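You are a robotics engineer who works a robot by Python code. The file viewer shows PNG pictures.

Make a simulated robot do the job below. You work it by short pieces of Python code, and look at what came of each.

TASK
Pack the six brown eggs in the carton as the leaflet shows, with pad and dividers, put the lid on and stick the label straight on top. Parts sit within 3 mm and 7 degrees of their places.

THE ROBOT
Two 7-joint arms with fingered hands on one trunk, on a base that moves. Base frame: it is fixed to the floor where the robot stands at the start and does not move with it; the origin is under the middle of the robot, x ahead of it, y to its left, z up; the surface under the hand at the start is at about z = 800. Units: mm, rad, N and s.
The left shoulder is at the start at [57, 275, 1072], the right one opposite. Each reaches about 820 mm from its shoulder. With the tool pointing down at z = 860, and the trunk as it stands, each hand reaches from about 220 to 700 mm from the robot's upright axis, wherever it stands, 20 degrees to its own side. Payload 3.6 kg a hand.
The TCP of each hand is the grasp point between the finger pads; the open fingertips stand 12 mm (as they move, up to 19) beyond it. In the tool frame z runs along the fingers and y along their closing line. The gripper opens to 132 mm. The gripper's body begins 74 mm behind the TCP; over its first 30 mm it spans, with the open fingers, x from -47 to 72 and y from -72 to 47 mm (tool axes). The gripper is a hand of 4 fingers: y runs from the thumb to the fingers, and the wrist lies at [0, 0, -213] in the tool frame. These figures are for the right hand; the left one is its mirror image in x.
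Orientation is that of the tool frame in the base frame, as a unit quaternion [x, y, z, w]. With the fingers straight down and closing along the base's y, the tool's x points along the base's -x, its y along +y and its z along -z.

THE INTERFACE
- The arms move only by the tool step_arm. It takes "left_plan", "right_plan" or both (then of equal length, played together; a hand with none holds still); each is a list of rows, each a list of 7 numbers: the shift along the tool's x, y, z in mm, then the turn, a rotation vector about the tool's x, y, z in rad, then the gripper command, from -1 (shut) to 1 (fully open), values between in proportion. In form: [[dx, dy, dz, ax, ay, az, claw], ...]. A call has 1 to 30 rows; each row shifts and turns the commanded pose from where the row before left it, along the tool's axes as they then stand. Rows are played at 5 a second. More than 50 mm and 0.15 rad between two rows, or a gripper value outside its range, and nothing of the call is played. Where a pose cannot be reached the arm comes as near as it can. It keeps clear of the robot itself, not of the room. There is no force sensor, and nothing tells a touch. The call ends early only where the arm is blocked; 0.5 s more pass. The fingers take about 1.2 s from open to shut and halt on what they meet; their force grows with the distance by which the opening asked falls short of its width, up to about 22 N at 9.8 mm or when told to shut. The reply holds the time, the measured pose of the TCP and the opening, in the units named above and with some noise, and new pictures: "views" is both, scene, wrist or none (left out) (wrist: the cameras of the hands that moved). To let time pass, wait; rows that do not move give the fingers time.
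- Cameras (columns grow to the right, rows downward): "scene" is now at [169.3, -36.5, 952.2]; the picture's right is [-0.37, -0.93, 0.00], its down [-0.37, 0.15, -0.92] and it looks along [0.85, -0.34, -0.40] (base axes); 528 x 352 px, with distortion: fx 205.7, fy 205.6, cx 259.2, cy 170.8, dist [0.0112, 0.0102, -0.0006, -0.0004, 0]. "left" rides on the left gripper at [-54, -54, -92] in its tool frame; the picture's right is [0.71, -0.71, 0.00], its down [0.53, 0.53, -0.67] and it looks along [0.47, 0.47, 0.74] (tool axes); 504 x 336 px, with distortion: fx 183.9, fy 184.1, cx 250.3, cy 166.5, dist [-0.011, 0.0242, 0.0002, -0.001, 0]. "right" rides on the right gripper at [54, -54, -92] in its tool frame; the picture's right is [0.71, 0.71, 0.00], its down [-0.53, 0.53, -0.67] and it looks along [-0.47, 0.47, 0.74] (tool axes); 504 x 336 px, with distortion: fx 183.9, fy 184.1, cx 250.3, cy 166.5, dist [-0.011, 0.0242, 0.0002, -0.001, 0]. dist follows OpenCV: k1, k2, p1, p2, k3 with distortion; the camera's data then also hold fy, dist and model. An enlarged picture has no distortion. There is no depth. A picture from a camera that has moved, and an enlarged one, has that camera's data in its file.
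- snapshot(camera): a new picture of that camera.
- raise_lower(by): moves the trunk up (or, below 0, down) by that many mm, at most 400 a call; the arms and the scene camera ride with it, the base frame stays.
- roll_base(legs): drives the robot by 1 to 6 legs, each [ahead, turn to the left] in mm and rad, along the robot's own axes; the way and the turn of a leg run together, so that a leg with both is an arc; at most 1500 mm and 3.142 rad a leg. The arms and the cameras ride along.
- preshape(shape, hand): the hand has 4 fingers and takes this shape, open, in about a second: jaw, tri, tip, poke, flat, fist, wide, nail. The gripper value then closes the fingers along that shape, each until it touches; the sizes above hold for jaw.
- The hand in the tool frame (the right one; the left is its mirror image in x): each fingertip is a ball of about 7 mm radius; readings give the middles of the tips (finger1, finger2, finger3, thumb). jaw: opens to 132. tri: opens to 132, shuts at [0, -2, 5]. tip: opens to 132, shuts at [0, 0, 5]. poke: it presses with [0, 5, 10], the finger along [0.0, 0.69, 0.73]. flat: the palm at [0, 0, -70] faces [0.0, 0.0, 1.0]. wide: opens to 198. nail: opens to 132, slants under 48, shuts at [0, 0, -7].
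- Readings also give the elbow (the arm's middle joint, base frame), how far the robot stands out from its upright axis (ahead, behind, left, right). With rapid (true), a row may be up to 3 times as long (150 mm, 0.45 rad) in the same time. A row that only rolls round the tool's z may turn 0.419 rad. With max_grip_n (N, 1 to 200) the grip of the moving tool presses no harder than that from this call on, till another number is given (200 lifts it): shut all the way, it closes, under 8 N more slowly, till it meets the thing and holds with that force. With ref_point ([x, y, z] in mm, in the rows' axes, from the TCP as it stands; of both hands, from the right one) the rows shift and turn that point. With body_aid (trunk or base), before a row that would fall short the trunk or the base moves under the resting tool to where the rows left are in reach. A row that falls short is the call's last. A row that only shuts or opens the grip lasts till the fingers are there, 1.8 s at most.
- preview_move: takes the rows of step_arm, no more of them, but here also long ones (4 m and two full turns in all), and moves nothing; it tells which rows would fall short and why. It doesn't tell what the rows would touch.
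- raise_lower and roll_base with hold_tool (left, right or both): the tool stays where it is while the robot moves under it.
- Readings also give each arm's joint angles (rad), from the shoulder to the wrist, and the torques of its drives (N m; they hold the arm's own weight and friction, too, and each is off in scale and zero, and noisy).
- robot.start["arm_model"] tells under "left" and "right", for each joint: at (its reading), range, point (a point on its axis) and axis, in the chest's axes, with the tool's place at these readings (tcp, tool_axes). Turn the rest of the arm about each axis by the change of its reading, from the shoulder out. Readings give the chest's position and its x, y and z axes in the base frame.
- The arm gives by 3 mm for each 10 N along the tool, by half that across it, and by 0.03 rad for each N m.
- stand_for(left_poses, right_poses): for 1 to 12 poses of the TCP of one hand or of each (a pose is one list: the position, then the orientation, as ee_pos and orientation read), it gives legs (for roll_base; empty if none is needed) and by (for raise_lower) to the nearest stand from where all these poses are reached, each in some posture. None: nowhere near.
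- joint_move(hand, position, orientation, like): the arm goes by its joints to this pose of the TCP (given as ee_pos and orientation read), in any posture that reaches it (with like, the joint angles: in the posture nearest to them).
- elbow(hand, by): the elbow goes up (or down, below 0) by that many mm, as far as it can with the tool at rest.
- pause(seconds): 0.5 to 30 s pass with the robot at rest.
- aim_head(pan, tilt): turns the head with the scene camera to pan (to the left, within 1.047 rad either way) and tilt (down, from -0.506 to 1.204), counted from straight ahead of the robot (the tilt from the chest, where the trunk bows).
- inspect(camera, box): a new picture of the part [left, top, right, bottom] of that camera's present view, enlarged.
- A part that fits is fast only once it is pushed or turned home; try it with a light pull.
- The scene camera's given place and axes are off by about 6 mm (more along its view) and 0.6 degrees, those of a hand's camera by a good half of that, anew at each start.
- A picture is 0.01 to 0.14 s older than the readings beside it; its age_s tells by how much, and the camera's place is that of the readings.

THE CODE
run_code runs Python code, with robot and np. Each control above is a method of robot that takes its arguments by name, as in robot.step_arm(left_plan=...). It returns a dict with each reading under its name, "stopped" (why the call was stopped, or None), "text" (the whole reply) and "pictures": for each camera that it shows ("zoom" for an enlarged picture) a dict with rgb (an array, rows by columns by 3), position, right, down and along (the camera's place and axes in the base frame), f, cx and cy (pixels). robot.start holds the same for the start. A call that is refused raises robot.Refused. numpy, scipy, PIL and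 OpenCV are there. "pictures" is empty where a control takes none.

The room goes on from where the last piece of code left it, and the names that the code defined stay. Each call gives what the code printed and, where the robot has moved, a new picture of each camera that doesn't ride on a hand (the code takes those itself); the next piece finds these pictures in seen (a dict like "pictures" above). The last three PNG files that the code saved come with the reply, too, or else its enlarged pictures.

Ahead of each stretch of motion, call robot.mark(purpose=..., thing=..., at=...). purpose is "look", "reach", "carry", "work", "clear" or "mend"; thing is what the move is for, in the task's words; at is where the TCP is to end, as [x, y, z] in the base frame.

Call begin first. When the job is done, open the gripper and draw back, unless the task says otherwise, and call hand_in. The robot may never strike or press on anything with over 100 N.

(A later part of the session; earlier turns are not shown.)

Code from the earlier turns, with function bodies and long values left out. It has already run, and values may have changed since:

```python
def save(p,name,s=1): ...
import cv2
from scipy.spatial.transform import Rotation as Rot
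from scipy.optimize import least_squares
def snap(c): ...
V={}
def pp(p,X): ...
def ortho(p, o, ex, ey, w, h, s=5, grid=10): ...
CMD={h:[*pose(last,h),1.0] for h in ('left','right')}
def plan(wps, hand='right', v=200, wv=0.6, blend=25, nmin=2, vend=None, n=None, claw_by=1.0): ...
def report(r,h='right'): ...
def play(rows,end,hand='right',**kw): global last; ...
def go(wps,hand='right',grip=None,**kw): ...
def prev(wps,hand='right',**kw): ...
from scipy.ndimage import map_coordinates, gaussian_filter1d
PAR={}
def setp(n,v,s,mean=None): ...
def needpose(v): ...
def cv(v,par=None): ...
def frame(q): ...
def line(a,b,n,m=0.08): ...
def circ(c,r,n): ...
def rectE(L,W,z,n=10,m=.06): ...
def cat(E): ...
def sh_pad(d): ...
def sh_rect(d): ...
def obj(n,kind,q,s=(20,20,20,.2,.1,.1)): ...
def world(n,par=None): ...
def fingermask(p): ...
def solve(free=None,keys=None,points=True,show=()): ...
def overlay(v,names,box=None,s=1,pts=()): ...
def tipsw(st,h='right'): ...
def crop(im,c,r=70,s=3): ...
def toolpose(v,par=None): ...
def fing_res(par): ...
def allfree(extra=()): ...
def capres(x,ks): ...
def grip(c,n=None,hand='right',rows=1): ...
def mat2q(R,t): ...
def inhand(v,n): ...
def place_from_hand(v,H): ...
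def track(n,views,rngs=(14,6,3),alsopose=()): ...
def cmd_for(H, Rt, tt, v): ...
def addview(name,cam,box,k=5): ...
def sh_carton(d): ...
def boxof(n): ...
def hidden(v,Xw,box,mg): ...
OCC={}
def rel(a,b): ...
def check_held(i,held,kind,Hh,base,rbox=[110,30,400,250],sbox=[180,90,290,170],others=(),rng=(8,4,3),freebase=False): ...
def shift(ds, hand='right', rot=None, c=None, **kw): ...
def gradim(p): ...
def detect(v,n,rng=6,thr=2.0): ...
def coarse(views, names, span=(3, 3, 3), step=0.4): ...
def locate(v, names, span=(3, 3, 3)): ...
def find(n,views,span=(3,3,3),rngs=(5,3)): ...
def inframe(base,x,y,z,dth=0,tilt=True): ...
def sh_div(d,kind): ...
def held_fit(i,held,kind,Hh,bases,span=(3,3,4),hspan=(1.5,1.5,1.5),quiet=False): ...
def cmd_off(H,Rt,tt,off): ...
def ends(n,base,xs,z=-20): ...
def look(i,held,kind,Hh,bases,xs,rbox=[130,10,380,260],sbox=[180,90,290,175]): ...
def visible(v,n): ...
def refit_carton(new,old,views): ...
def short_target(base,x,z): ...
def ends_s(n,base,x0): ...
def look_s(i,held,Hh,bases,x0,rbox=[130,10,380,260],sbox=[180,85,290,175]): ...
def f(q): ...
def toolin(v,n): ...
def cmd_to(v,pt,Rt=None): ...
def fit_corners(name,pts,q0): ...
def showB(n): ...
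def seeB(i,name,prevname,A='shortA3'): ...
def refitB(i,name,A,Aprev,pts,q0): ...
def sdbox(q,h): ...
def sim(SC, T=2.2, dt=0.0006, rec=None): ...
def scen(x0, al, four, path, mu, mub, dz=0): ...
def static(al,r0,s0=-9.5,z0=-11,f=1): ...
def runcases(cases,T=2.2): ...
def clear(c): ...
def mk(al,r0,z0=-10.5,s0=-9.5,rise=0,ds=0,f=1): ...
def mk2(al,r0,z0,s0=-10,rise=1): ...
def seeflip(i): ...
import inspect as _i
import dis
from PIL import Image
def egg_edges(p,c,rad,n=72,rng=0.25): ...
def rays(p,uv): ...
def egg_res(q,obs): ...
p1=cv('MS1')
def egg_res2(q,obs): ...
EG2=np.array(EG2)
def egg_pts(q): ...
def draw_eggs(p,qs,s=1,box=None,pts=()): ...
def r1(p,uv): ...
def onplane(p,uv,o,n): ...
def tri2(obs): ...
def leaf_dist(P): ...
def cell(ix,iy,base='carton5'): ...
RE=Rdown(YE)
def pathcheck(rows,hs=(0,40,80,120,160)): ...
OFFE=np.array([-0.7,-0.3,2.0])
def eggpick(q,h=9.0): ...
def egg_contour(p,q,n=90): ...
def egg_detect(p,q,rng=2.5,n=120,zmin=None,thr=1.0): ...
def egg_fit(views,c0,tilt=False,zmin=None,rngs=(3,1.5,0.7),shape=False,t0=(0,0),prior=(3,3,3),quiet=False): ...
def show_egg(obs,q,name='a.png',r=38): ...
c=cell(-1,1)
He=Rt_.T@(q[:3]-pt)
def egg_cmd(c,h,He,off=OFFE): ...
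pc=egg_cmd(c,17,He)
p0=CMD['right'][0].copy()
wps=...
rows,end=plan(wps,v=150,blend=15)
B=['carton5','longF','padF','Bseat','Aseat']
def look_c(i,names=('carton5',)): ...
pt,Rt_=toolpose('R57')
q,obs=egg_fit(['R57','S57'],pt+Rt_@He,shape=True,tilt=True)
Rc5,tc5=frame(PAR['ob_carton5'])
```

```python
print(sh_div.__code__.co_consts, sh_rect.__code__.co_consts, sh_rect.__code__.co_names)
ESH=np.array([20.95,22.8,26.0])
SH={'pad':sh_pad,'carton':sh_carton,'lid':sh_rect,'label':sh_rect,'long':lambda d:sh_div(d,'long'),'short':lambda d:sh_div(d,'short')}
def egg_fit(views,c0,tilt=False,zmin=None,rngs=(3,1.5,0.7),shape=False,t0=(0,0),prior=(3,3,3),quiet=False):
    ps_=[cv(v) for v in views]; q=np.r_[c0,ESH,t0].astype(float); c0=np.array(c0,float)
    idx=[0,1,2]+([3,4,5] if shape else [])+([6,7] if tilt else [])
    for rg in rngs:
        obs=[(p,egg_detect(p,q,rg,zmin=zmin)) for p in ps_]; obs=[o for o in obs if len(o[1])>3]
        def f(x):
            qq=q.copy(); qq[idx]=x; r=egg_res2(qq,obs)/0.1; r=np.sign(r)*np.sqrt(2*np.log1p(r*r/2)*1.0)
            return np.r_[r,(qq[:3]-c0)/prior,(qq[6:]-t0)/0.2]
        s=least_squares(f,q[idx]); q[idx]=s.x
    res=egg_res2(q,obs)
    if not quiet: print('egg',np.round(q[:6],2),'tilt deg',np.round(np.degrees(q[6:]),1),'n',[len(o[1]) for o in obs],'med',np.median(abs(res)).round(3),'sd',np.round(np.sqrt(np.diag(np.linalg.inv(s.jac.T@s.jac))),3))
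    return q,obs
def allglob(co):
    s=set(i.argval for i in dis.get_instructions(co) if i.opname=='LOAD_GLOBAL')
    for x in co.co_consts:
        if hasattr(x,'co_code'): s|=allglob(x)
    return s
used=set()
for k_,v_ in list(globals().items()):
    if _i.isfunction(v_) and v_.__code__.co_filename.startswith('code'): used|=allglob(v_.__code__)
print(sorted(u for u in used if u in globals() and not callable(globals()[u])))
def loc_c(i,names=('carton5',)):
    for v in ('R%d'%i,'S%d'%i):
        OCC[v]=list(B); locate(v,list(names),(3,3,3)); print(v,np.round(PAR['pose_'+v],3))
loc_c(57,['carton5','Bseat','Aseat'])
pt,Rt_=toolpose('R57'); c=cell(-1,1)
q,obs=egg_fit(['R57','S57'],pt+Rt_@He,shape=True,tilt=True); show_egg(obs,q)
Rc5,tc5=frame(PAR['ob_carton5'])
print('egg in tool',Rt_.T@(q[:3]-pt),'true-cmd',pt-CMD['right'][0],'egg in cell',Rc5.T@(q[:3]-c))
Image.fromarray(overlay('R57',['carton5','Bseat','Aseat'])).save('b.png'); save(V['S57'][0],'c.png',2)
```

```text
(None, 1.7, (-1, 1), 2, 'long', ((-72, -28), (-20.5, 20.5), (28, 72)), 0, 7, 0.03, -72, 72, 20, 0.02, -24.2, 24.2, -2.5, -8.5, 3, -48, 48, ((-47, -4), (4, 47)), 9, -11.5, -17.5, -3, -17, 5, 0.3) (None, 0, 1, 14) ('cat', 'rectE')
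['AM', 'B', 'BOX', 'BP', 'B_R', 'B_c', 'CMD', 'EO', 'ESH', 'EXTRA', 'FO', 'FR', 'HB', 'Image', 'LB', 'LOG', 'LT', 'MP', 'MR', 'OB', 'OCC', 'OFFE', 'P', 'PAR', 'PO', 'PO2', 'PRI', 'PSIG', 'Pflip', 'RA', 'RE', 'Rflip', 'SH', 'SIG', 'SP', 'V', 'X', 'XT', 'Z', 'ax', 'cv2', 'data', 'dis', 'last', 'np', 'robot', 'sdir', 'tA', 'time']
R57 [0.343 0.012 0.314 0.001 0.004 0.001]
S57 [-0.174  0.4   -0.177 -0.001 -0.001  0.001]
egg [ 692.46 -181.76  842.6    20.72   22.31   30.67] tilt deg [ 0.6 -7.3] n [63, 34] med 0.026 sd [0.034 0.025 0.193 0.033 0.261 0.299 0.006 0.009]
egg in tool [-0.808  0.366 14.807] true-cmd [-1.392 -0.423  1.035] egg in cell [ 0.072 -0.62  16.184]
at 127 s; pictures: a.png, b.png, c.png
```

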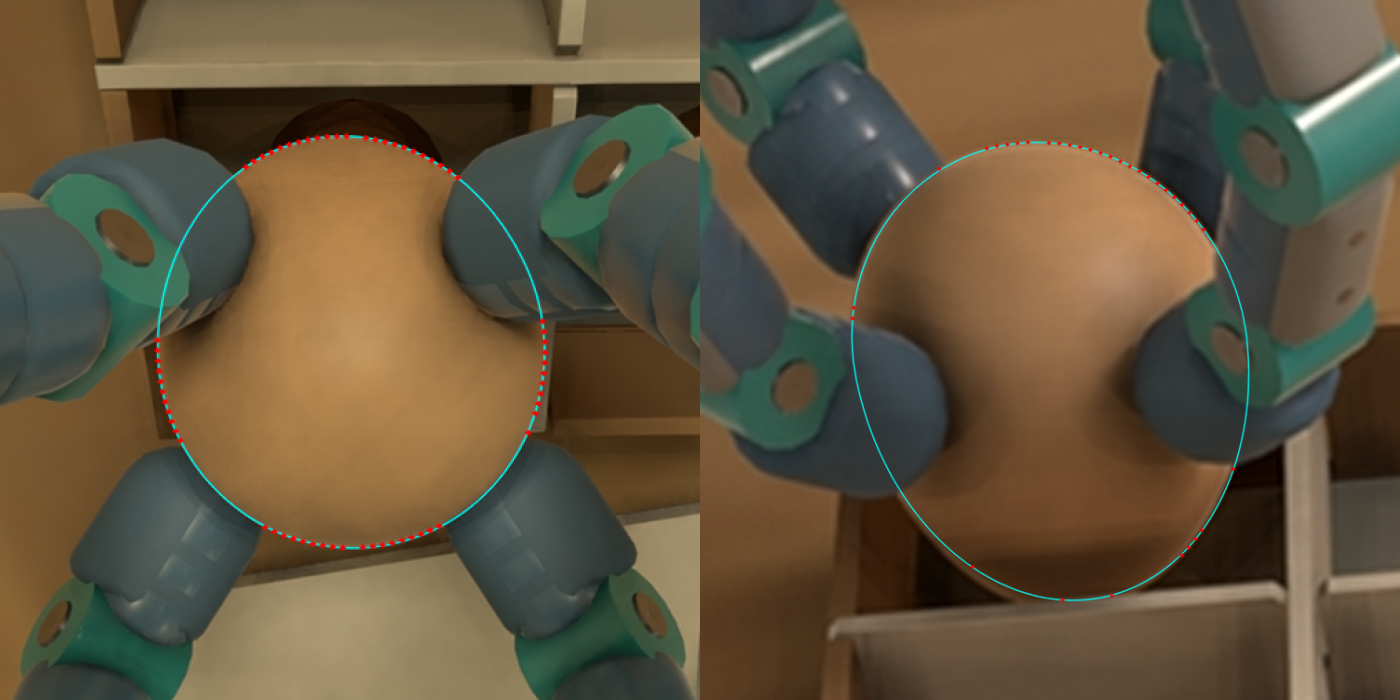

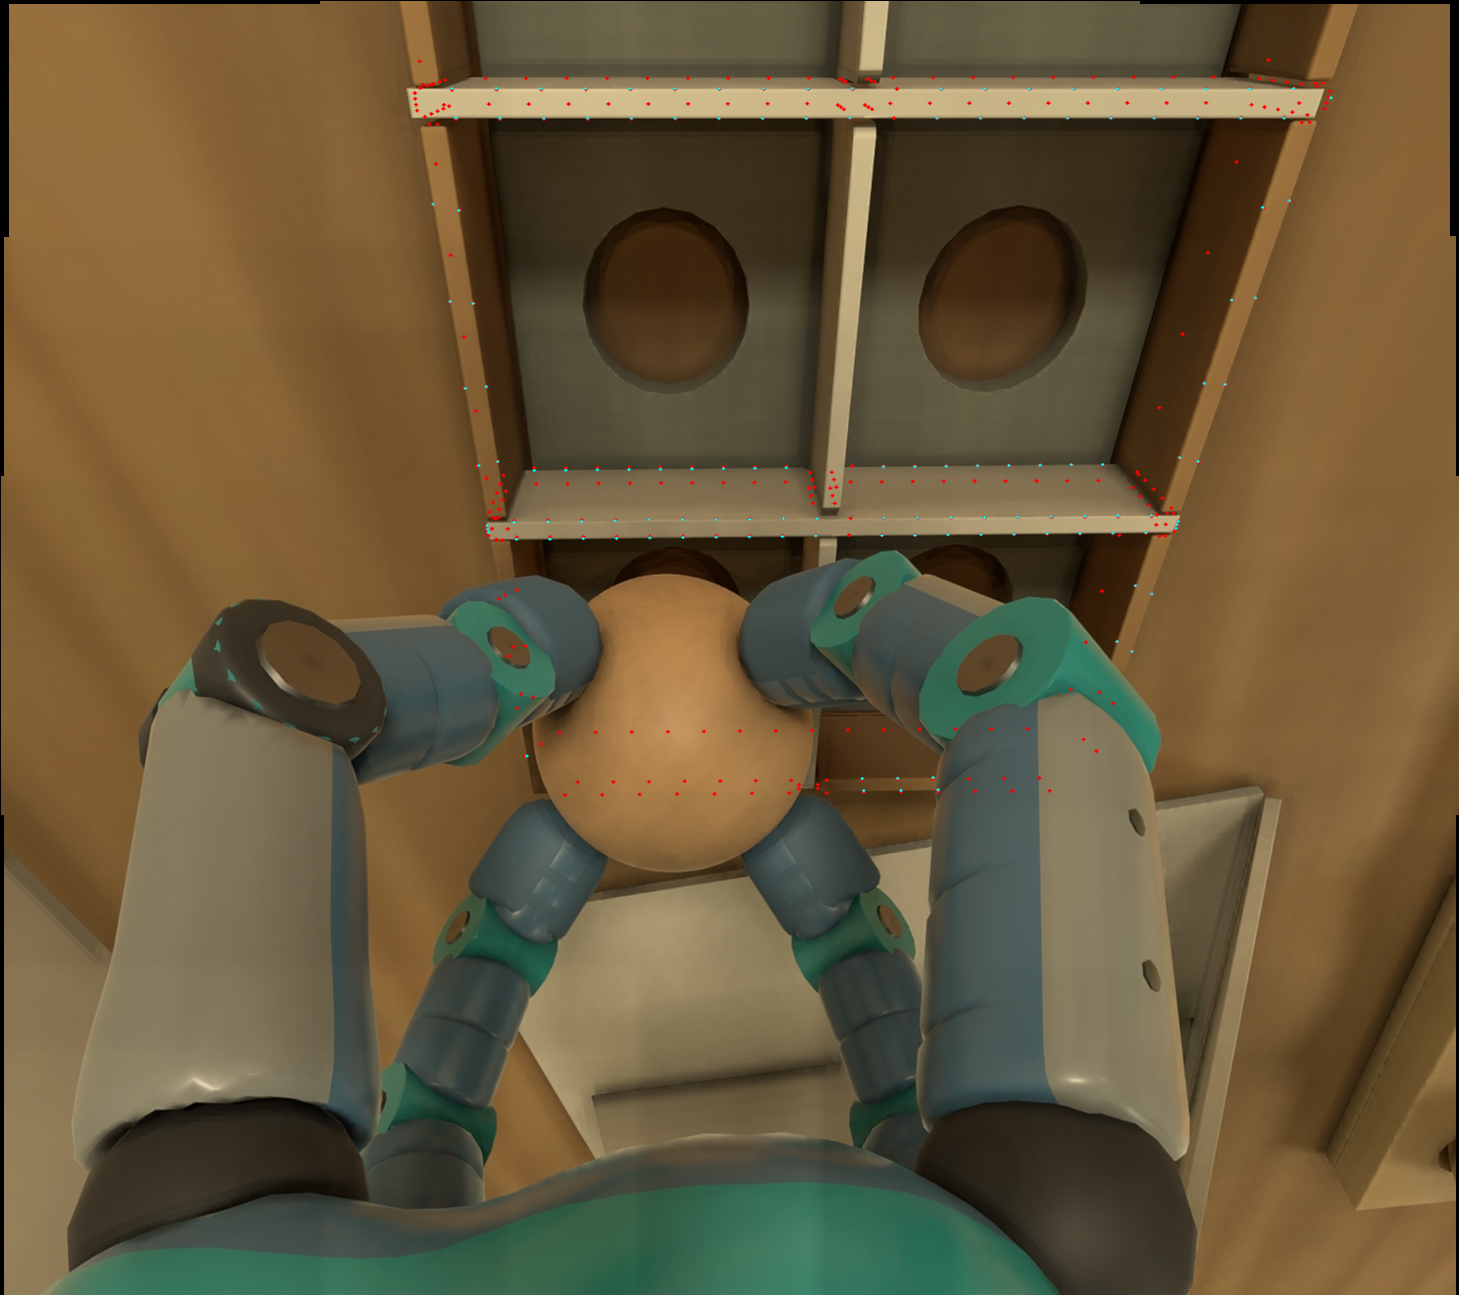

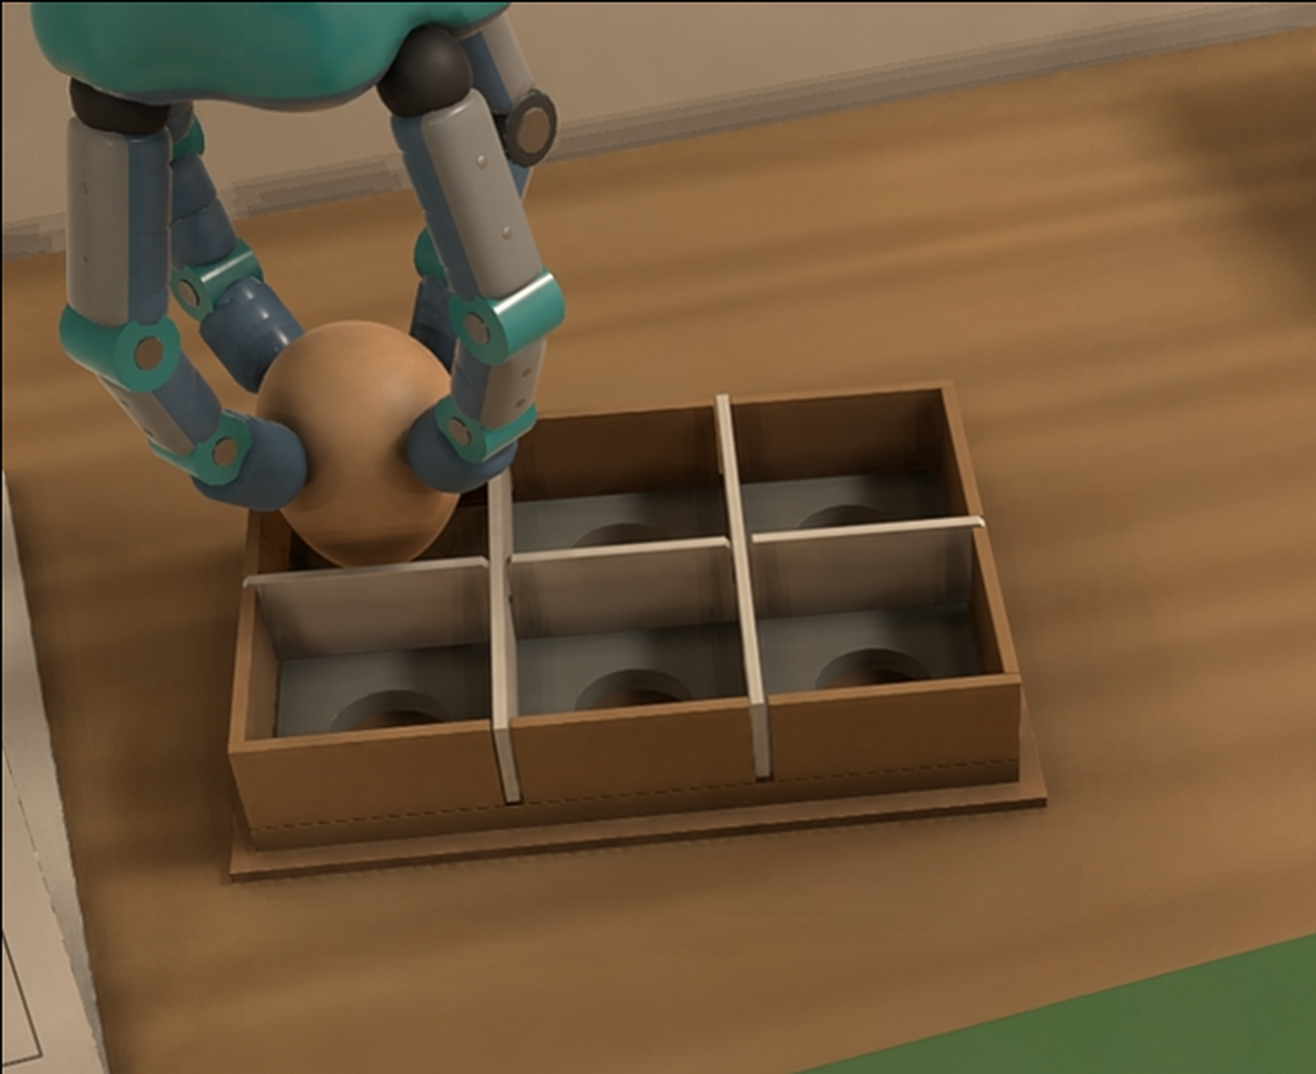

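```python
def hfun(s,sh):   # support function over s=sin(latitude); widest part at z=0
    return sh[0]+sh[1]*s**2+sh[2]*s**3+sh[3]*s**4
def dh(s,sh): return 2*sh[1]*s+3*sh[2]*s**2+4*sh[3]*s**3
def eaxis(q): return Rot.from_rotvec([q[7],q[8],0]).as_matrix()[:,2]
def esurf(N,q):
    ax_=eaxis(q); s=N@ax_; return q[:3]+hfun(s,q[3:7])[:,None]*N+dh(s,q[3:7])[:,None]*(ax_-s[:,None]*N)
def egg_contour(p,q,n=120):
    m=p['position']-q[:3]; D=np.linalg.norm(m); e=m/D; u=np.cross(e,[0,0,1.]); u/=np.linalg.norm(u); w=np.cross(e,u)
    ph=np.linspace(0,2*np.pi,n,endpoint=False); T=np.cos(ph)[:,None]*u+np.sin(ph)[:,None]*w; cb=np.full(n,22/D); ax_=eaxis(q)
    for _ in range(4):
        N=cb[:,None]*e+np.sqrt(1-cb**2)[:,None]*T; cb=hfun(N@ax_,q[3:7])/D
    return esurf(N,q),N
def egg_res2(q,obs):
    r=[]; ax_=eaxis(q); ang=np.linspace(-0.6,0.6,49)
    for p,uv in obs:
        d=rays(p,uv); m=p['position']-q[:3]; v=m-d*(d@m)[:,None]; L=np.linalg.norm(v,axis=1); v/=L[:,None]; w=np.cross(d,v)
        s=(v@ax_)[:,None]*np.cos(ang)+(w@ax_)[:,None]*np.sin(ang)
        g=L[:,None]*np.cos(ang)-hfun(s,q[3:7]); i=np.clip(g.argmax(1),1,47); j=np.arange(len(i))
        a_,b_,c_=g[j,i-1],g[j,i],g[j,i+1]; r.append(b_-(c_-a_)**2/(8*np.minimum(a_-2*b_+c_,-1e-6)))
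    return np.concatenate(r)
def draw_eggs(p,qs,s=1,box=None,pts=()):
    im=cv2.resize(np.ascontiguousarray(p['rgb']),None,fx=s,fy=s,interpolation=cv2.INTER_CUBIC)
    for q in qs:
        uv=(pp(p,egg_contour(p,q)[0])+.5)*s-.5
        cv2.polylines(im,[(uv*16).astype(np.int32)],True,(0,255,255),1,cv2.LINE_AA,4)
    for e in pts:
        for u in e: cv2.circle(im,tuple((((u+.5)*s-.5)*16).astype(int)),24,(255,0,0),-1,cv2.LINE_AA,4)
    if box: im=im[box[1]*s:box[3]*s,box[0]*s:box[2]*s]
    return im
def egg_detect(p,q,rng=2.5,n=120,zmin=None,thr=1.0,hide=None):
    im=p['rgb'].astype(float); X_,N=egg_contour(p,q,n); ss=np.linspace(-rng-1,rng+1,int((2*rng+2)/0.05)+1); out=[]
    for x,nn in zip(X_,N):
        if zmin is not None and x[2]<zmin: continue
        if hide is not None and hide(p,x): continue
        uv=pp(p,x+ss[:,None]*nn)
        if uv.min()<12 or uv[:,0].max()>im.shape[1]-12 or uv[:,1].max()>im.shape[0]-12: continue
        t=uv[-1]-uv[0]; L=np.linalg.norm(t); t=np.array([-t[1],t[0]])/L; sp=L/(len(ss)-1)
        col=np.mean([np.stack([map_coordinates(im[...,k],[uv[:,1]+o*t[1],uv[:,0]+o*t[0]],order=1) for k in range(3)],1) for o in(-1.5,0,1.5)],0)
        g=np.linalg.norm(gaussian_filter1d(col,0.9/sp,axis=0,order=1),axis=1)/sp
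        w=np.exp(-0.5*(ss/rng)**2); gg=g*w; gg[:20]=0; gg[-20:]=0
        i=int(np.argmax(gg))
        if g[i]<thr or not(g[i]>=g[i-1] and g[i]>=g[i+1]): continue
        ci=col[max(0,i-14)]; co=col[min(len(ss)-1,i+14)]
        if not(ci[0]>1.22*ci[1] and ci[1]>1.2*ci[2]): continue
        if p['cam']=='right' and co[0]<1.03*co[1] and co[2]>0.8*co[1]: continue
        out.append(uv[i])
    return np.array(out).reshape(-1,2)
ESH=np.array([20.9,7.0,-4.5,0.0])
def rob(r,s=0.1): r=r/s; return np.sign(r)*np.sqrt(2*np.log1p(r*r/2))
QT=[np.r_[e[:3],ESH,0,0] for e in EG2]; qh=np.r_[q[:3],ESH,0,0]
pv=[cv(v) for v in ('E1','MS1','MS2')]; ph_=[cv('R57'),cv('S57')]
for rg in (2.5,1.2,0.6):
    OT=[[(p,egg_detect(p,e,rg,n=90,zmin=816.5)) for p in pv] for e in QT]; OH=[(p,egg_detect(p,qh,rg,n=180)) for p in ph_]
    def f_(x):
        sh=x[:4]; r=[rob(egg_res2(np.r_[x[4:7],sh,x[7:9]],OH))*1.5,x[7:9]/0.03]
        for j in range(6): r.append(rob(egg_res2(np.r_[x[9+3*j:12+3*j],sh,0,0],OT[j])))
        return np.concatenate(r)
    x=least_squares(f_,np.r_[ESH,qh[:3],qh[7:],np.concatenate([e[:3] for e in QT])]).x
    ESH=x[:4]; qh=np.r_[x[4:7],ESH,x[7:9]]; QT=[np.r_[x[9+3*j:12+3*j],ESH,0,0] for j in range(6)]
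    print(np.round(ESH,2),'up',hfun(1,ESH).round(2),'down',hfun(-1,ESH).round(2),np.round(qh[:3],2),np.degrees(qh[7:]).round(1),np.median(abs(egg_res2(qh,OH))).round(3),[np.median(abs(egg_res2(QT[j],OT[j]))).round(3) for j in range(6)])
print(np.round([e[:3] for e in QT],2))
la=np.linspace(-np.pi/2,np.pi/2,181); prof=esurf(np.c_[np.cos(la),0*la,np.sin(la)],np.r_[0,0,0,ESH,0,0]); print('z at r=11.9',np.interp(11.9,prof[:90,0],prof[:90,2]), 'r at -21',np.interp(-21,prof[:90,2],prof[:90,0]))
show_egg(OH,qh); Image.fromarray(draw_eggs(p1,QT,2,[100,420,680,780])).save('b.png')
```

```text
[20.91  4.09 -5.79  4.07] up 23.27 down 34.85 [ 692.41 -181.58  842.24] [-3.4 -6. ] 0.088 [np.float64(0.111), np.float64(0.106), np.float64(0.088), np.float64(0.12), np.float64(0.109), np.float64(0.089)]
[20.9   4.05 -5.8   4.04] up 23.19 down 34.8 [ 692.42 -181.65  842.24] [-3.2 -6. ] 0.065 [np.float64(0.093), np.float64(0.079), np.float64(0.06), np.float64(0.092), np.float64(0.085), np.float64(0.065)]
[20.9   4.05 -6.02  4.3 ] up 23.23 down 35.27 [ 692.38 -181.66  842.3 ] [-3.4 -6.5] 0.035 [np.float64(0.053), np.float64(0.063), np.float64(0.042), np.float64(0.049), np.float64(0.048), np.float64(0.048)]
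[[452.84 -26.95 835.77]
 [469.76  35.59 836.04]
 [486.51  97.92 836.5 ]
 [520.45 -45.52 835.66]
 [536.82  16.99 836.33]
 [553.68  79.41 836.6 ]]
z at r=11.9 -24.482559808441227 r at -21 14.314816763073868
at 127 s; pictures: a.png, b.png
```

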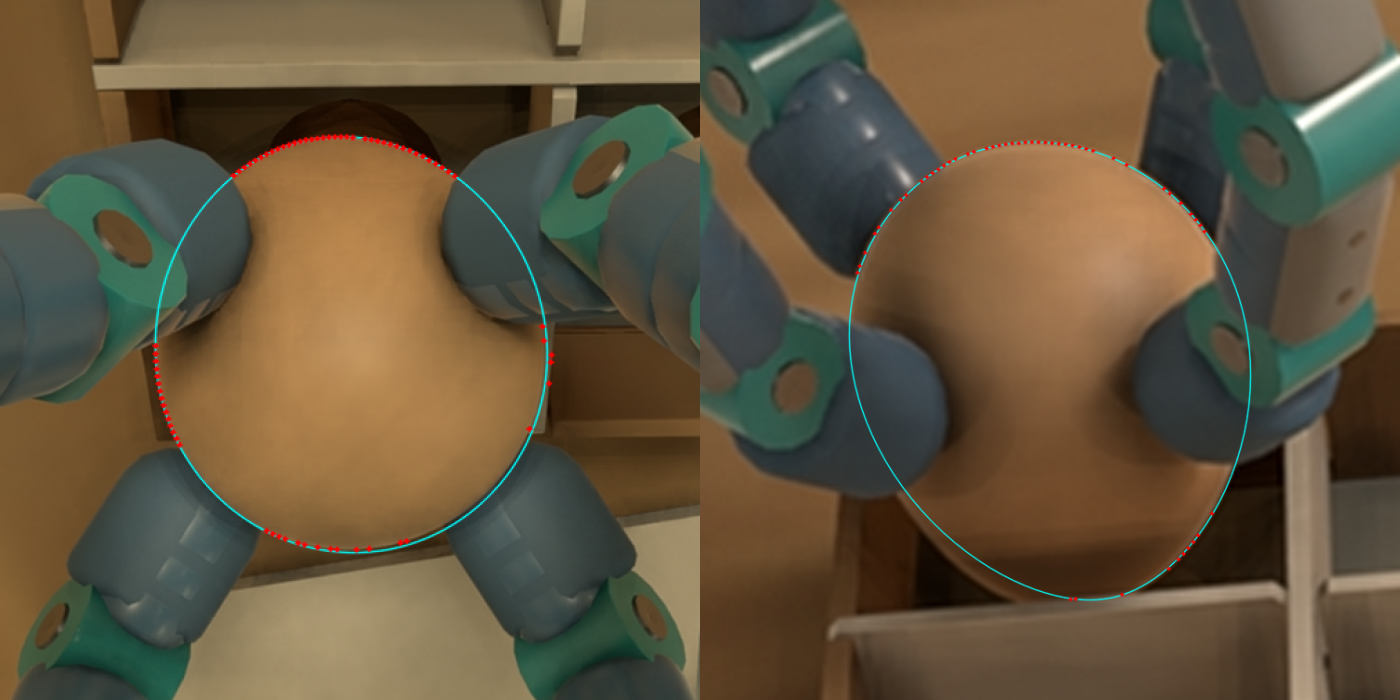

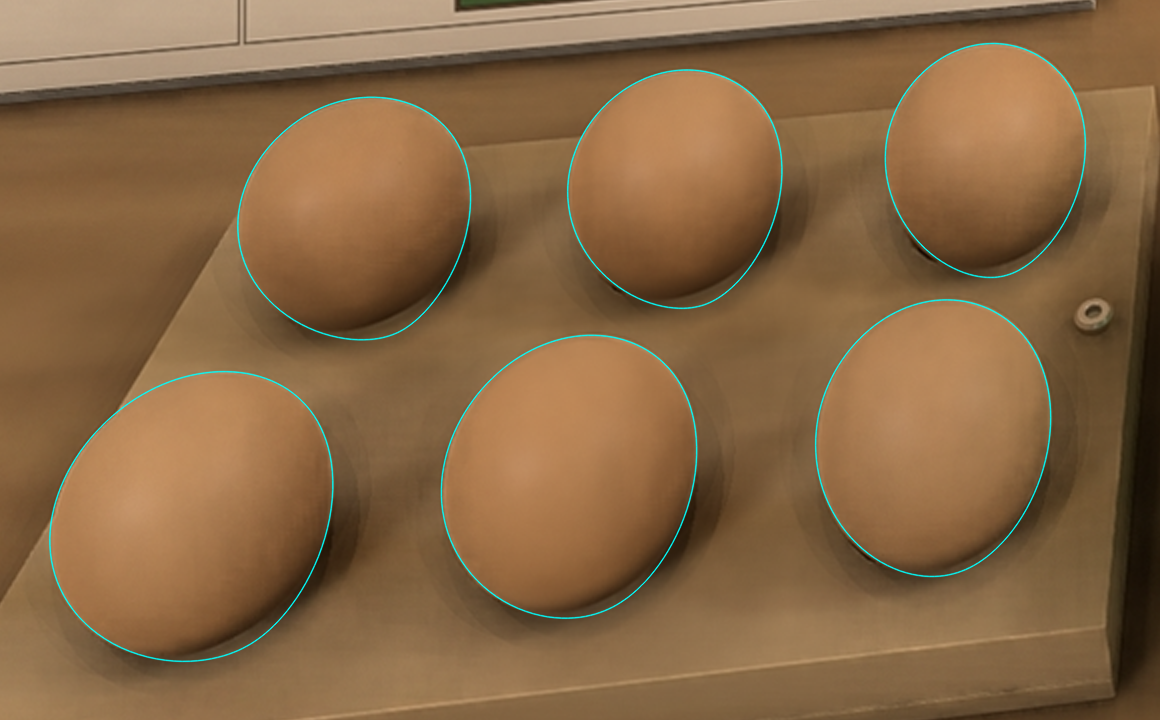

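```python
from functools import lru_cache
_U=np.sin(np.linspace(-np.pi/2,np.pi/2,1441)); _S=np.sin(np.linspace(-np.pi/2,np.pi/2,361))
@lru_cache(maxsize=64)
def _tab(a,c,k,e):
    r=np.sqrt(np.maximum(1-_U**2,0))*(1+k*_U+e*_U**2); i=r.argmax()
    y0,y1,y2=r[i-1:i+2]; off=0.5*(y0-y2)/(y0-2*y1+y2); u0=np.interp(i+off,np.arange(len(_U)),_U)
    r=r/(y1-0.25*(y0-y2)*off)*a; z=(_U-u0)*c
    s=-np.gradient(r)/np.hypot(np.gradient(r),np.gradient(z)); s[0]=-1; s[-1]=1
    return s,r,z
def hfun(s,sh):
    S_,r,z=_tab(*map(float,sh)); return np.interp(s,S_,r)*np.sqrt(np.maximum(1-np.square(s),0))+np.interp(s,S_,z)*s
def esurf(N,q):
    S_,r,z=_tab(*map(float,q[3:7])); ax_=eaxis(q); s=N@ax_; rad=N-s[:,None]*ax_; rad/=np.maximum(np.linalg.norm(rad,axis=1),1e-9)[:,None]
    return q[:3]+np.interp(s,S_,r)[:,None]*rad+np.interp(s,S_,z)[:,None]*ax_
def egg_detect(p,q,rng=2.5,n=120,zmin=None,thr=0.012,hide=None):
    im=p['rgb']; X_,N=egg_contour(p,q,n); ss=np.linspace(-rng-1,rng+1,int((2*rng+2)/0.05)+1); out=[]
    if 'chan' not in p or p['chan'][0].shape!=im.shape[:2]: p['chan']=[im[...,k].astype(np.float32) for k in range(3)]
    for x,nn in zip(X_,N):
        if zmin is not None and x[2]<zmin: continue
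        if hide is not None and hide(p,x): continue
        uv=pp(p,x+ss[:,None]*nn)
        if uv.min()<12 or uv[:,0].max()>im.shape[1]-12 or uv[:,1].max()>im.shape[0]-12: continue
        t=uv[-1]-uv[0]; L=np.linalg.norm(t); t=np.array([-t[1],t[0]])/L; sp=L/(len(ss)-1)
        col=np.mean([np.stack([map_coordinates(p['chan'][k],[uv[:,1]+o*t[1],uv[:,0]+o*t[0]],order=1) for k in range(3)],1) for o in(-1.5,0,1.5)],0)
        g=np.linalg.norm(gaussian_filter1d(col,0.8/sp,axis=0,order=1),axis=1)/sp
        gn=g/(gaussian_filter1d(col.sum(1),3/sp)+30)
        gg=gn*np.exp(-0.5*(ss/rng)**2); gg[:20]=0; gg[-20:]=0
        i=int(np.argmax(gg)); lo=max(i-5,1); i=lo+int(np.argmax(g[lo:i+6]))
        if gn[i]<thr*0.5 or i>=len(g)-1 or not(g[i]>=g[i-1] and g[i]>=g[i+1]): continue
        ci=col[max(0,i-14)]; co=col[min(len(ss)-1,i+14)]
        if not(ci[0]>1.22*ci[1] and ci[1]>1.15*ci[2]): continue
        if p['cam']=='right' and co[0]<1.03*co[1] and co[2]>0.8*co[1]: continue
        out.append(uv[i])
    return np.array(out).reshape(-1,2)
ESH=np.array([20.9,28.3,0.18,0.0])
QT=[np.r_[e[:3],ESH,0,0] for e in QT]; qh=np.r_[692.6,-181.7,842.4,ESH,0,0]
def shifted(p,d): p=dict(p); p['position']=p['position']+d; return p
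dS=np.zeros(3); dR=np.zeros(3)
for rg in (2.0,1.2,0.6):
    OT=[[(p,egg_detect(p,e,rg,n=90,zmin=817.5)) for p in pv] for e in QT]
    OH=[(p,egg_detect(p,qh+np.r_[dd,np.zeros(6)],rg,n=180)) for p,dd in zip(ph_,(dR,dS))]
    def f_(x):
        sh=x[:4]; r=[rob(egg_res2(np.r_[x[4:7],sh,x[7:9]],OH[:1]))*1.5,rob(egg_res2(np.r_[x[4:7]+x[27:30],sh,x[7:9]],OH[1:]))*1.5,x[7:9]/0.01,x[27:30]/0.5,[x[3]/0.03]]
        for j in range(6): r.append(rob(egg_res2(np.r_[x[9+3*j:12+3*j],sh,0,0],OT[j])))
        return np.concatenate(r)
    x=least_squares(f_,np.r_[ESH,qh[:3],qh[7:],np.concatenate([e[:3] for e in QT]),dS],diff_step=None,x_scale='jac',jac='3-point').x
    ESH=x[:4]; qh=np.r_[x[4:7],ESH,x[7:9]]; QT=[np.r_[x[9+3*j:12+3*j],ESH,0,0] for j in range(6)]; dS=x[27:30]
    print(np.round(ESH,3),'up',hfun(1,ESH).round(2),'down',hfun(-1,ESH).round(2),np.round(qh[:3],2),np.degrees(qh[7:]).round(1),dS.round(2),np.median(abs(egg_res2(qh,OH[:1]))).round(3),[float(np.median(abs(egg_res2(QT[j],OT[j]))).round(3)) for j in range(6)])
print(np.round([e[:3] for e in QT],2))
S_,r_,z_=_tab(*ESH); m=z_<0; print('z at r=11.9',np.interp(11.9,r_[m],z_[m]),'r at -21',np.interp(-21,z_[m],r_[m]))
show_egg([OH[0],(shifted(OH[1][0],-dS),OH[1][1])],qh); Image.fromarray(draw_eggs(p1,QT,2,[100,420,680,780])).save('b.png')
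```

```text
[20.902 27.114  0.194 -0.068] up 22.72 down 31.51 [ 692.67 -181.51  841.45] [-1.6 -3.4] [-0.37 -0.01  0.79] 0.078 [0.12, 0.09, 0.075, 0.108, 0.093, 0.069]
[20.922 26.507  0.162 -0.064] up 22.82 down 30.19 [ 692.58 -181.55  841.47] [-1.5 -2.1] [-0.81  0.2   1.03] 0.079 [0.106, 0.117, 0.08, 0.113, 0.098, 0.066]
[20.926 27.005  0.194 -0.088] up 22.75 down 31.26 [ 692.65 -181.5   841.48] [-3.  -2.8] [-0.3  -0.1   0.79] 0.069 [0.107, 0.107, 0.084, 0.109, 0.095, 0.066]
[[452.96 -26.94 835.55]
 [469.87  35.63 835.84]
 [486.56  97.93 836.37]
 [520.39 -45.5  835.69]
 [536.97  17.03 836.15]
 [553.67  79.38 836.51]]
z at r=11.9 -23.395025642694 r at -21 13.679424562351468
at 127 s; pictures: a.png, b.png
```

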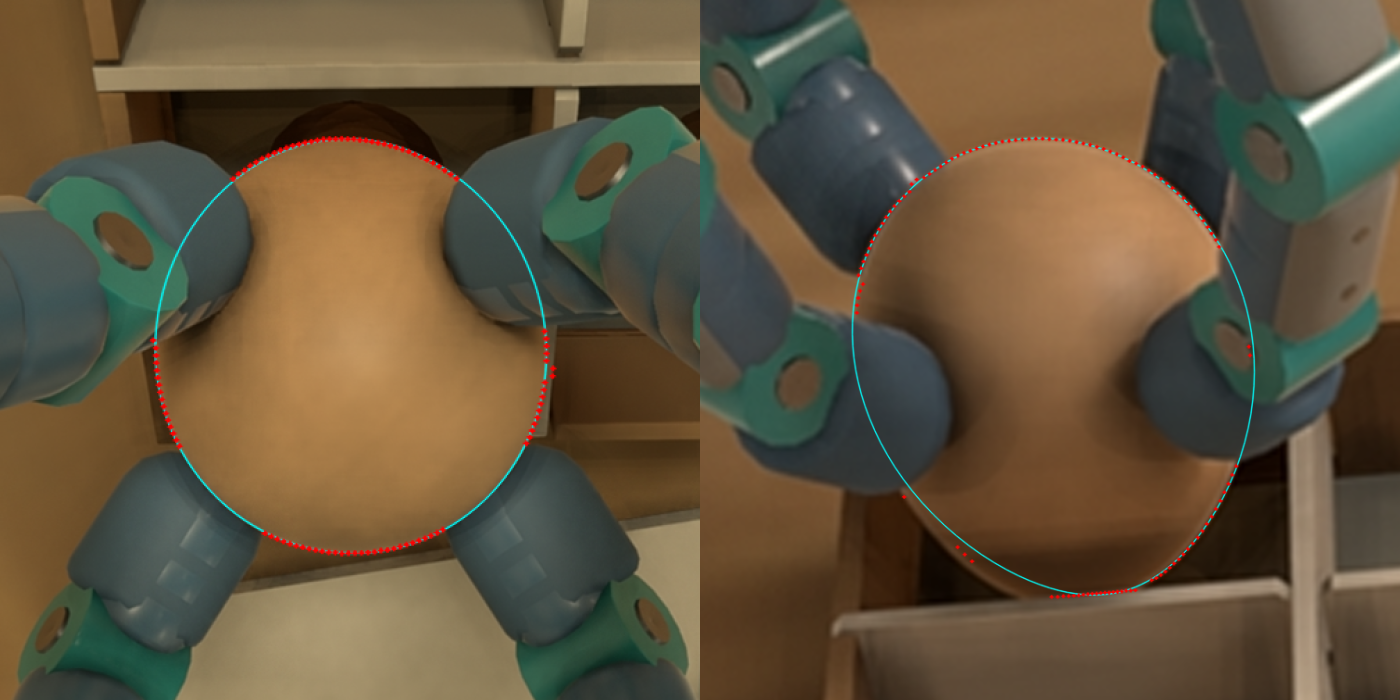

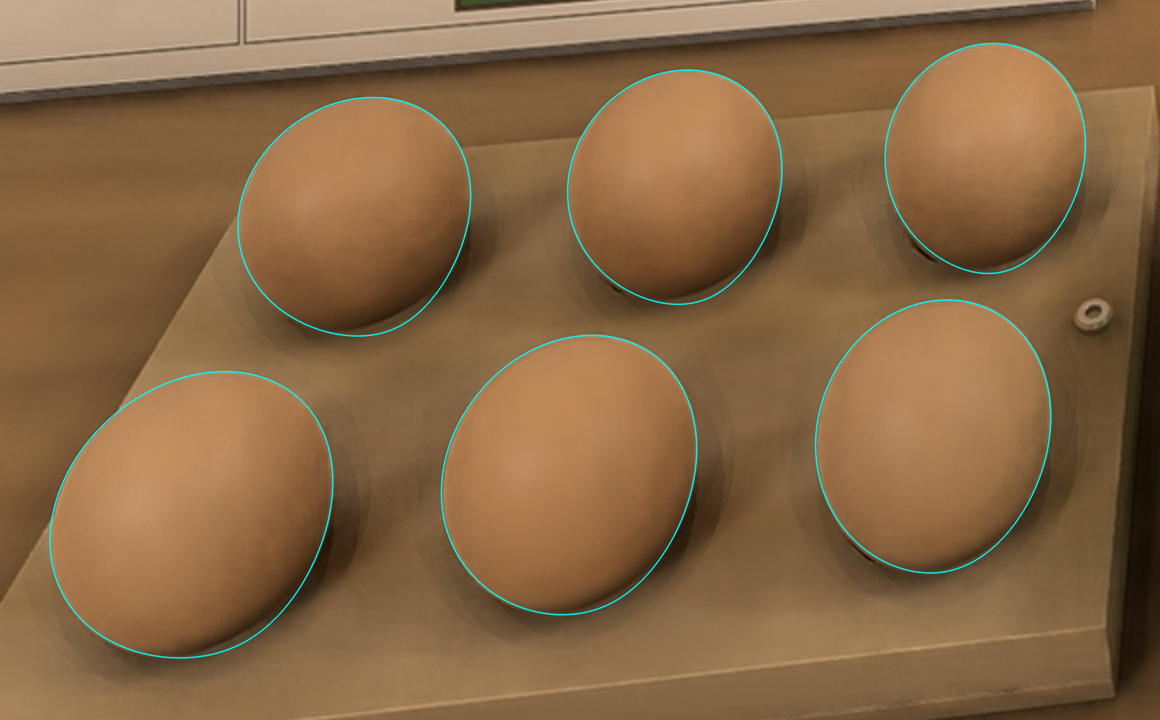

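```python
def hide_carton(p,x,base='carton5',mg=1.2):
    Rc,tc=frame(PAR['ob_'+base]); a=Rc.T@(x-tc); o=Rc.T@(p['position']-tc); d=o-a
    for k,vals in ((0,(-72.9,-24.2,24.2,72.9)),(1,(-48.65,0,48.65))):
        for w in vals:
            for e in(-1.5,1.5):
                t=(w+e-a[k])/d[k]
                if 0<t<1:
                    y=a+t*d
                    if y[2]<mg and abs(y[0])<75.5 and abs(y[1])<51: return True
    return False
ESH=np.array([20.9,28.5,0.16,0.0])
QT=[np.r_[e[:3],ESH,0,0] for e in QT]; qh=np.r_[692.6,-181.5,841.5,ESH,0,0]; dS=np.array([-0.3,0.3,0.5])
for rg in (3.0,1.5,0.8,0.5):
    OT=[[(p,egg_detect(p,e,min(rg,1.2),n=90,zmin=824)) for p in pv] for e in QT]
    OH=[(p,egg_detect(p,qh+np.r_[dd,np.zeros(6)],rg,n=180,hide=hide_carton)) for p,dd in zip(ph_,(dR,dS))]
    sg=0.3 if rg>1 else 0.1
    def f_(x):
        sh=x[:4]; r=[rob(egg_res2(np.r_[x[4:7],sh,x[7:9]],OH[:1]),sg)*2,rob(egg_res2(np.r_[x[4:7]+x[27:30],sh,x[7:9]],OH[1:]),sg)*2,x[7:9]/(0.002 if rg>1 else 0.02),x[27:30]/0.7,[x[3]/0.01]]
        for j in range(6): r.append(rob(egg_res2(np.r_[x[9+3*j:12+3*j],sh,0,0],OT[j]),sg)*.5)
        return np.concatenate(r)
    x=least_squares(f_,np.r_[ESH,qh[:3],qh[7:],np.concatenate([e[:3] for e in QT]),dS],x_scale='jac',jac='3-point').x
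    ESH=x[:4]; qh=np.r_[x[4:7],ESH,x[7:9]]; QT=[np.r_[x[9+3*j:12+3*j],ESH,0,0] for j in range(6)]; dS=x[27:30]
    print(np.round(ESH,3),'up',hfun(1,ESH).round(2),'down',hfun(-1,ESH).round(2),np.round(qh[:3],2),np.degrees(qh[7:]).round(1),dS.round(2),np.median(abs(egg_res2(qh,OH[:1]))).round(3),[float(np.median(abs(egg_res2(QT[j],OT[j]))).round(3)) for j in range(6)])
print(np.round([e[:3] for e in QT],2))
S_,r_,z_=_tab(*ESH); m=z_<0; print('z at r=11.9',np.interp(11.9,r_[m],z_[m]),'r at -21',np.interp(-21,z_[m],r_[m]))
show_egg([OH[0],(shifted(OH[1][0],-dS),OH[1][1])],qh); Image.fromarray(draw_eggs(p1,QT,2,[100,420,680,780])).save('b.png')
```

```text
[20.903 25.756  0.107  0.003] up 23.05 down 28.46 [ 692.92 -181.17  840.59] [ 0.2 -0.2] [-0.29 -0.3   0.93] 0.103 [0.089, 0.082, 0.102, 0.095, 0.109, 0.095]
[20.903 26.262  0.135 -0.01 ] up 22.89 down 29.63 [ 692.78 -181.26  840.9 ] [ 0.5 -0.3] [-0.44  0.    0.97] 0.084 [0.089, 0.089, 0.094, 0.102, 0.112, 0.084]
[20.863 27.668  0.177  0.021] up 22.86 down 32.48 [ 692.71 -181.55  841.18] [ 2.1 -7.9] [-0.15  0.14  0.55] 0.033 [0.083, 0.084, 0.112, 0.093, 0.102, 0.08]
[20.865 27.745  0.18   0.022] up 22.86 down 32.63 [ 692.72 -181.53  841.15] [ 2.1 -7.9] [ 0.21 -0.01  0.33] 0.041 [0.083, 0.089, 0.094, 0.09, 0.092, 0.094]
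[[452.64 -27.   835.32]
 [469.6   35.51 835.52]
 [486.53  97.93 835.82]
 [520.01 -45.53 835.43]
 [536.78  16.96 835.74]
 [553.85  79.44 835.79]]
z at r=11.9 -25.708876225784795 r at -21 15.088196829130737
at 127 s; pictures: a.png, b.png
```

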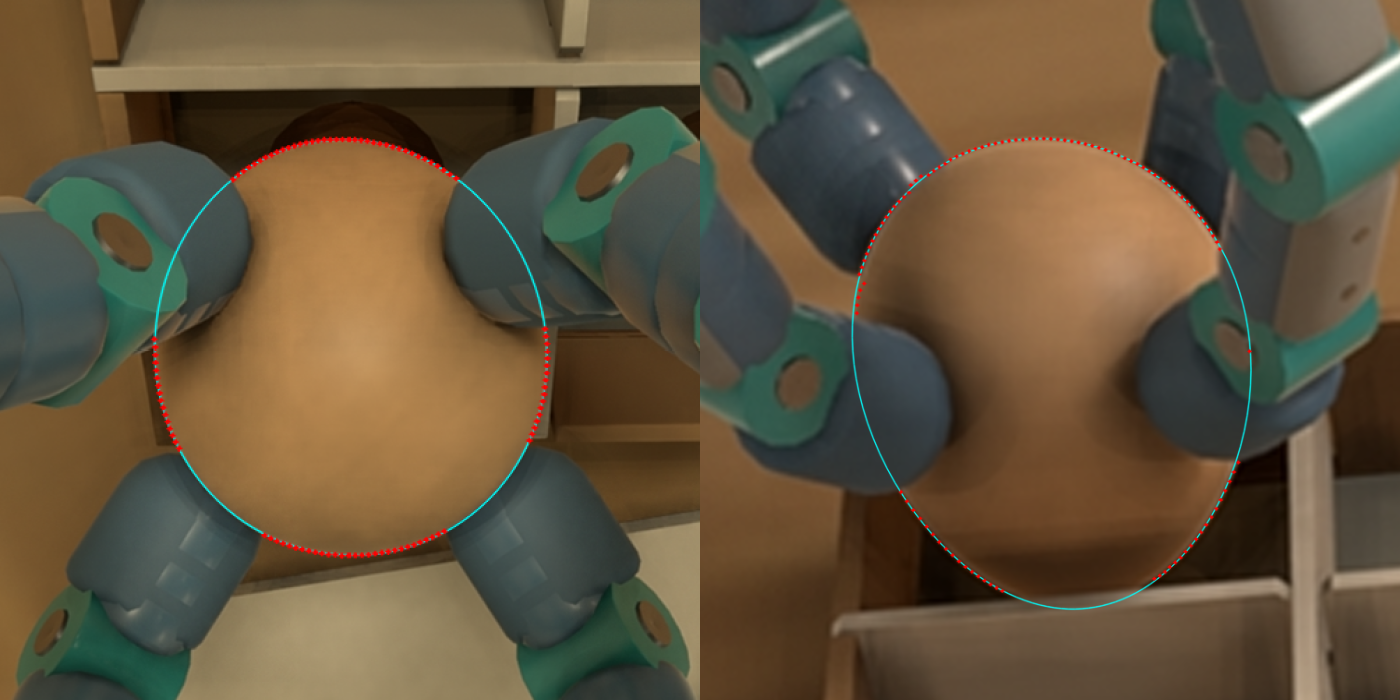

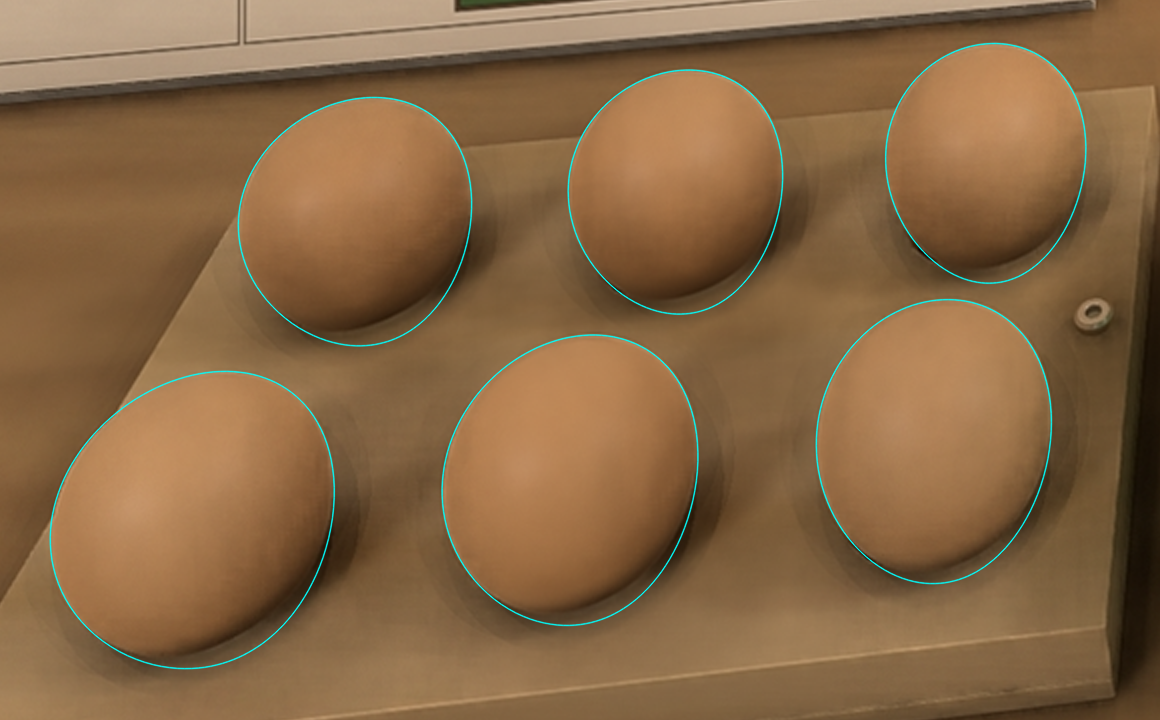

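```python
addview('E2','scene',[50,165,230,320],6); pE2=cv('E2')
def hide_tray(p,x,cen,zt=815.0,rh=16.0):
    if x[2]>=zt+0.5: return False
    d=p['position']-x; y=x+d*(zt+0.5-x[2])/d[2]; return np.hypot(*(y-cen)[:2])>rh-1
ex=np.array([1.,0,0]); ey=np.array([0,1.,0])
im=ortho(pE2,np.array([520.,-45.5,815.]),ex,ey,60,60,12,10); print(im.shape); Image.fromarray(im).save('a.png')
for j in range(6):
    ps_=pv+([cv('R53'),cv('R54')] if j==3 else [])
    q=np.r_[QT[j][:3],ESH,0,-0.1]; dd=np.zeros((len(ps_),3))
    for rg in(1.2,0.8,0.5):
        ob=[(p,egg_detect(p,q+np.r_[d_,np.zeros(6)],rg if p['cam']=='scene' else rg*1.5,n=120,zmin=818)) for p,d_ in zip(ps_,dd)]
        def f_(x):
            D_=x[5:].reshape(-1,3)
            return np.concatenate([rob(egg_res2(np.r_[x[:3]+D_[i],ESH,x[3:5]],[o])) for i,o in enumerate(ob)]+[(D_/np.array([0.3 if p['cam']=='scene' else 1.5 for p in ps_])[:,None]).ravel()])
        s=least_squares(f_,np.r_[q[:3],q[7:],dd.ravel()]); q=np.r_[s.x[:3],ESH,s.x[3:5]]; dd=s.x[5:].reshape(-1,3)
    print(j,q[:3].round(2),np.degrees(q[7:]).round(1),np.degrees(np.sqrt(np.diag(np.linalg.inv(s.jac.T@s.jac)))[3:5]).round(1),[float(np.median(abs(egg_res2(np.r_[q[:3]+dd[i],q[3:]],[o]))).round(3)) for i,o in enumerate(ob)])
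    QT[j]=q
Image.fromarray(draw_eggs(p1,QT,2,[100,420,680,780])).save('b.png')
```

```text
(720, 720, 3)
0 [452.28 -26.96 836.3 ] [ 4.2 -8.6] [0.2 0.2] [0.046, 0.048, 0.053]
1 [468.92  35.32 836.9 ] [ 4.4 -9.5] [0.2 0.2] [0.05, 0.048, 0.051]
2 [486.03  97.62 836.88] [ 4.5 -9. ] [0.2 0.3] [0.048, 0.049, 0.05]
3 [519.98 -45.44 835.86] [ 3.4 -8.1] [0.1 0.2] [0.049, 0.047, 0.048, 0.048, 0.048]
4 [535.91  16.85 837.05] [ 4.  -9.6] [0.2 0.3] [0.05, 0.05, 0.051]
5 [553.08  79.17 836.91] [ 4.2 -9.5] [0.2 0.3] [0.049, 0.049, 0.047]
at 127 s; pictures: a.png, b.png
```

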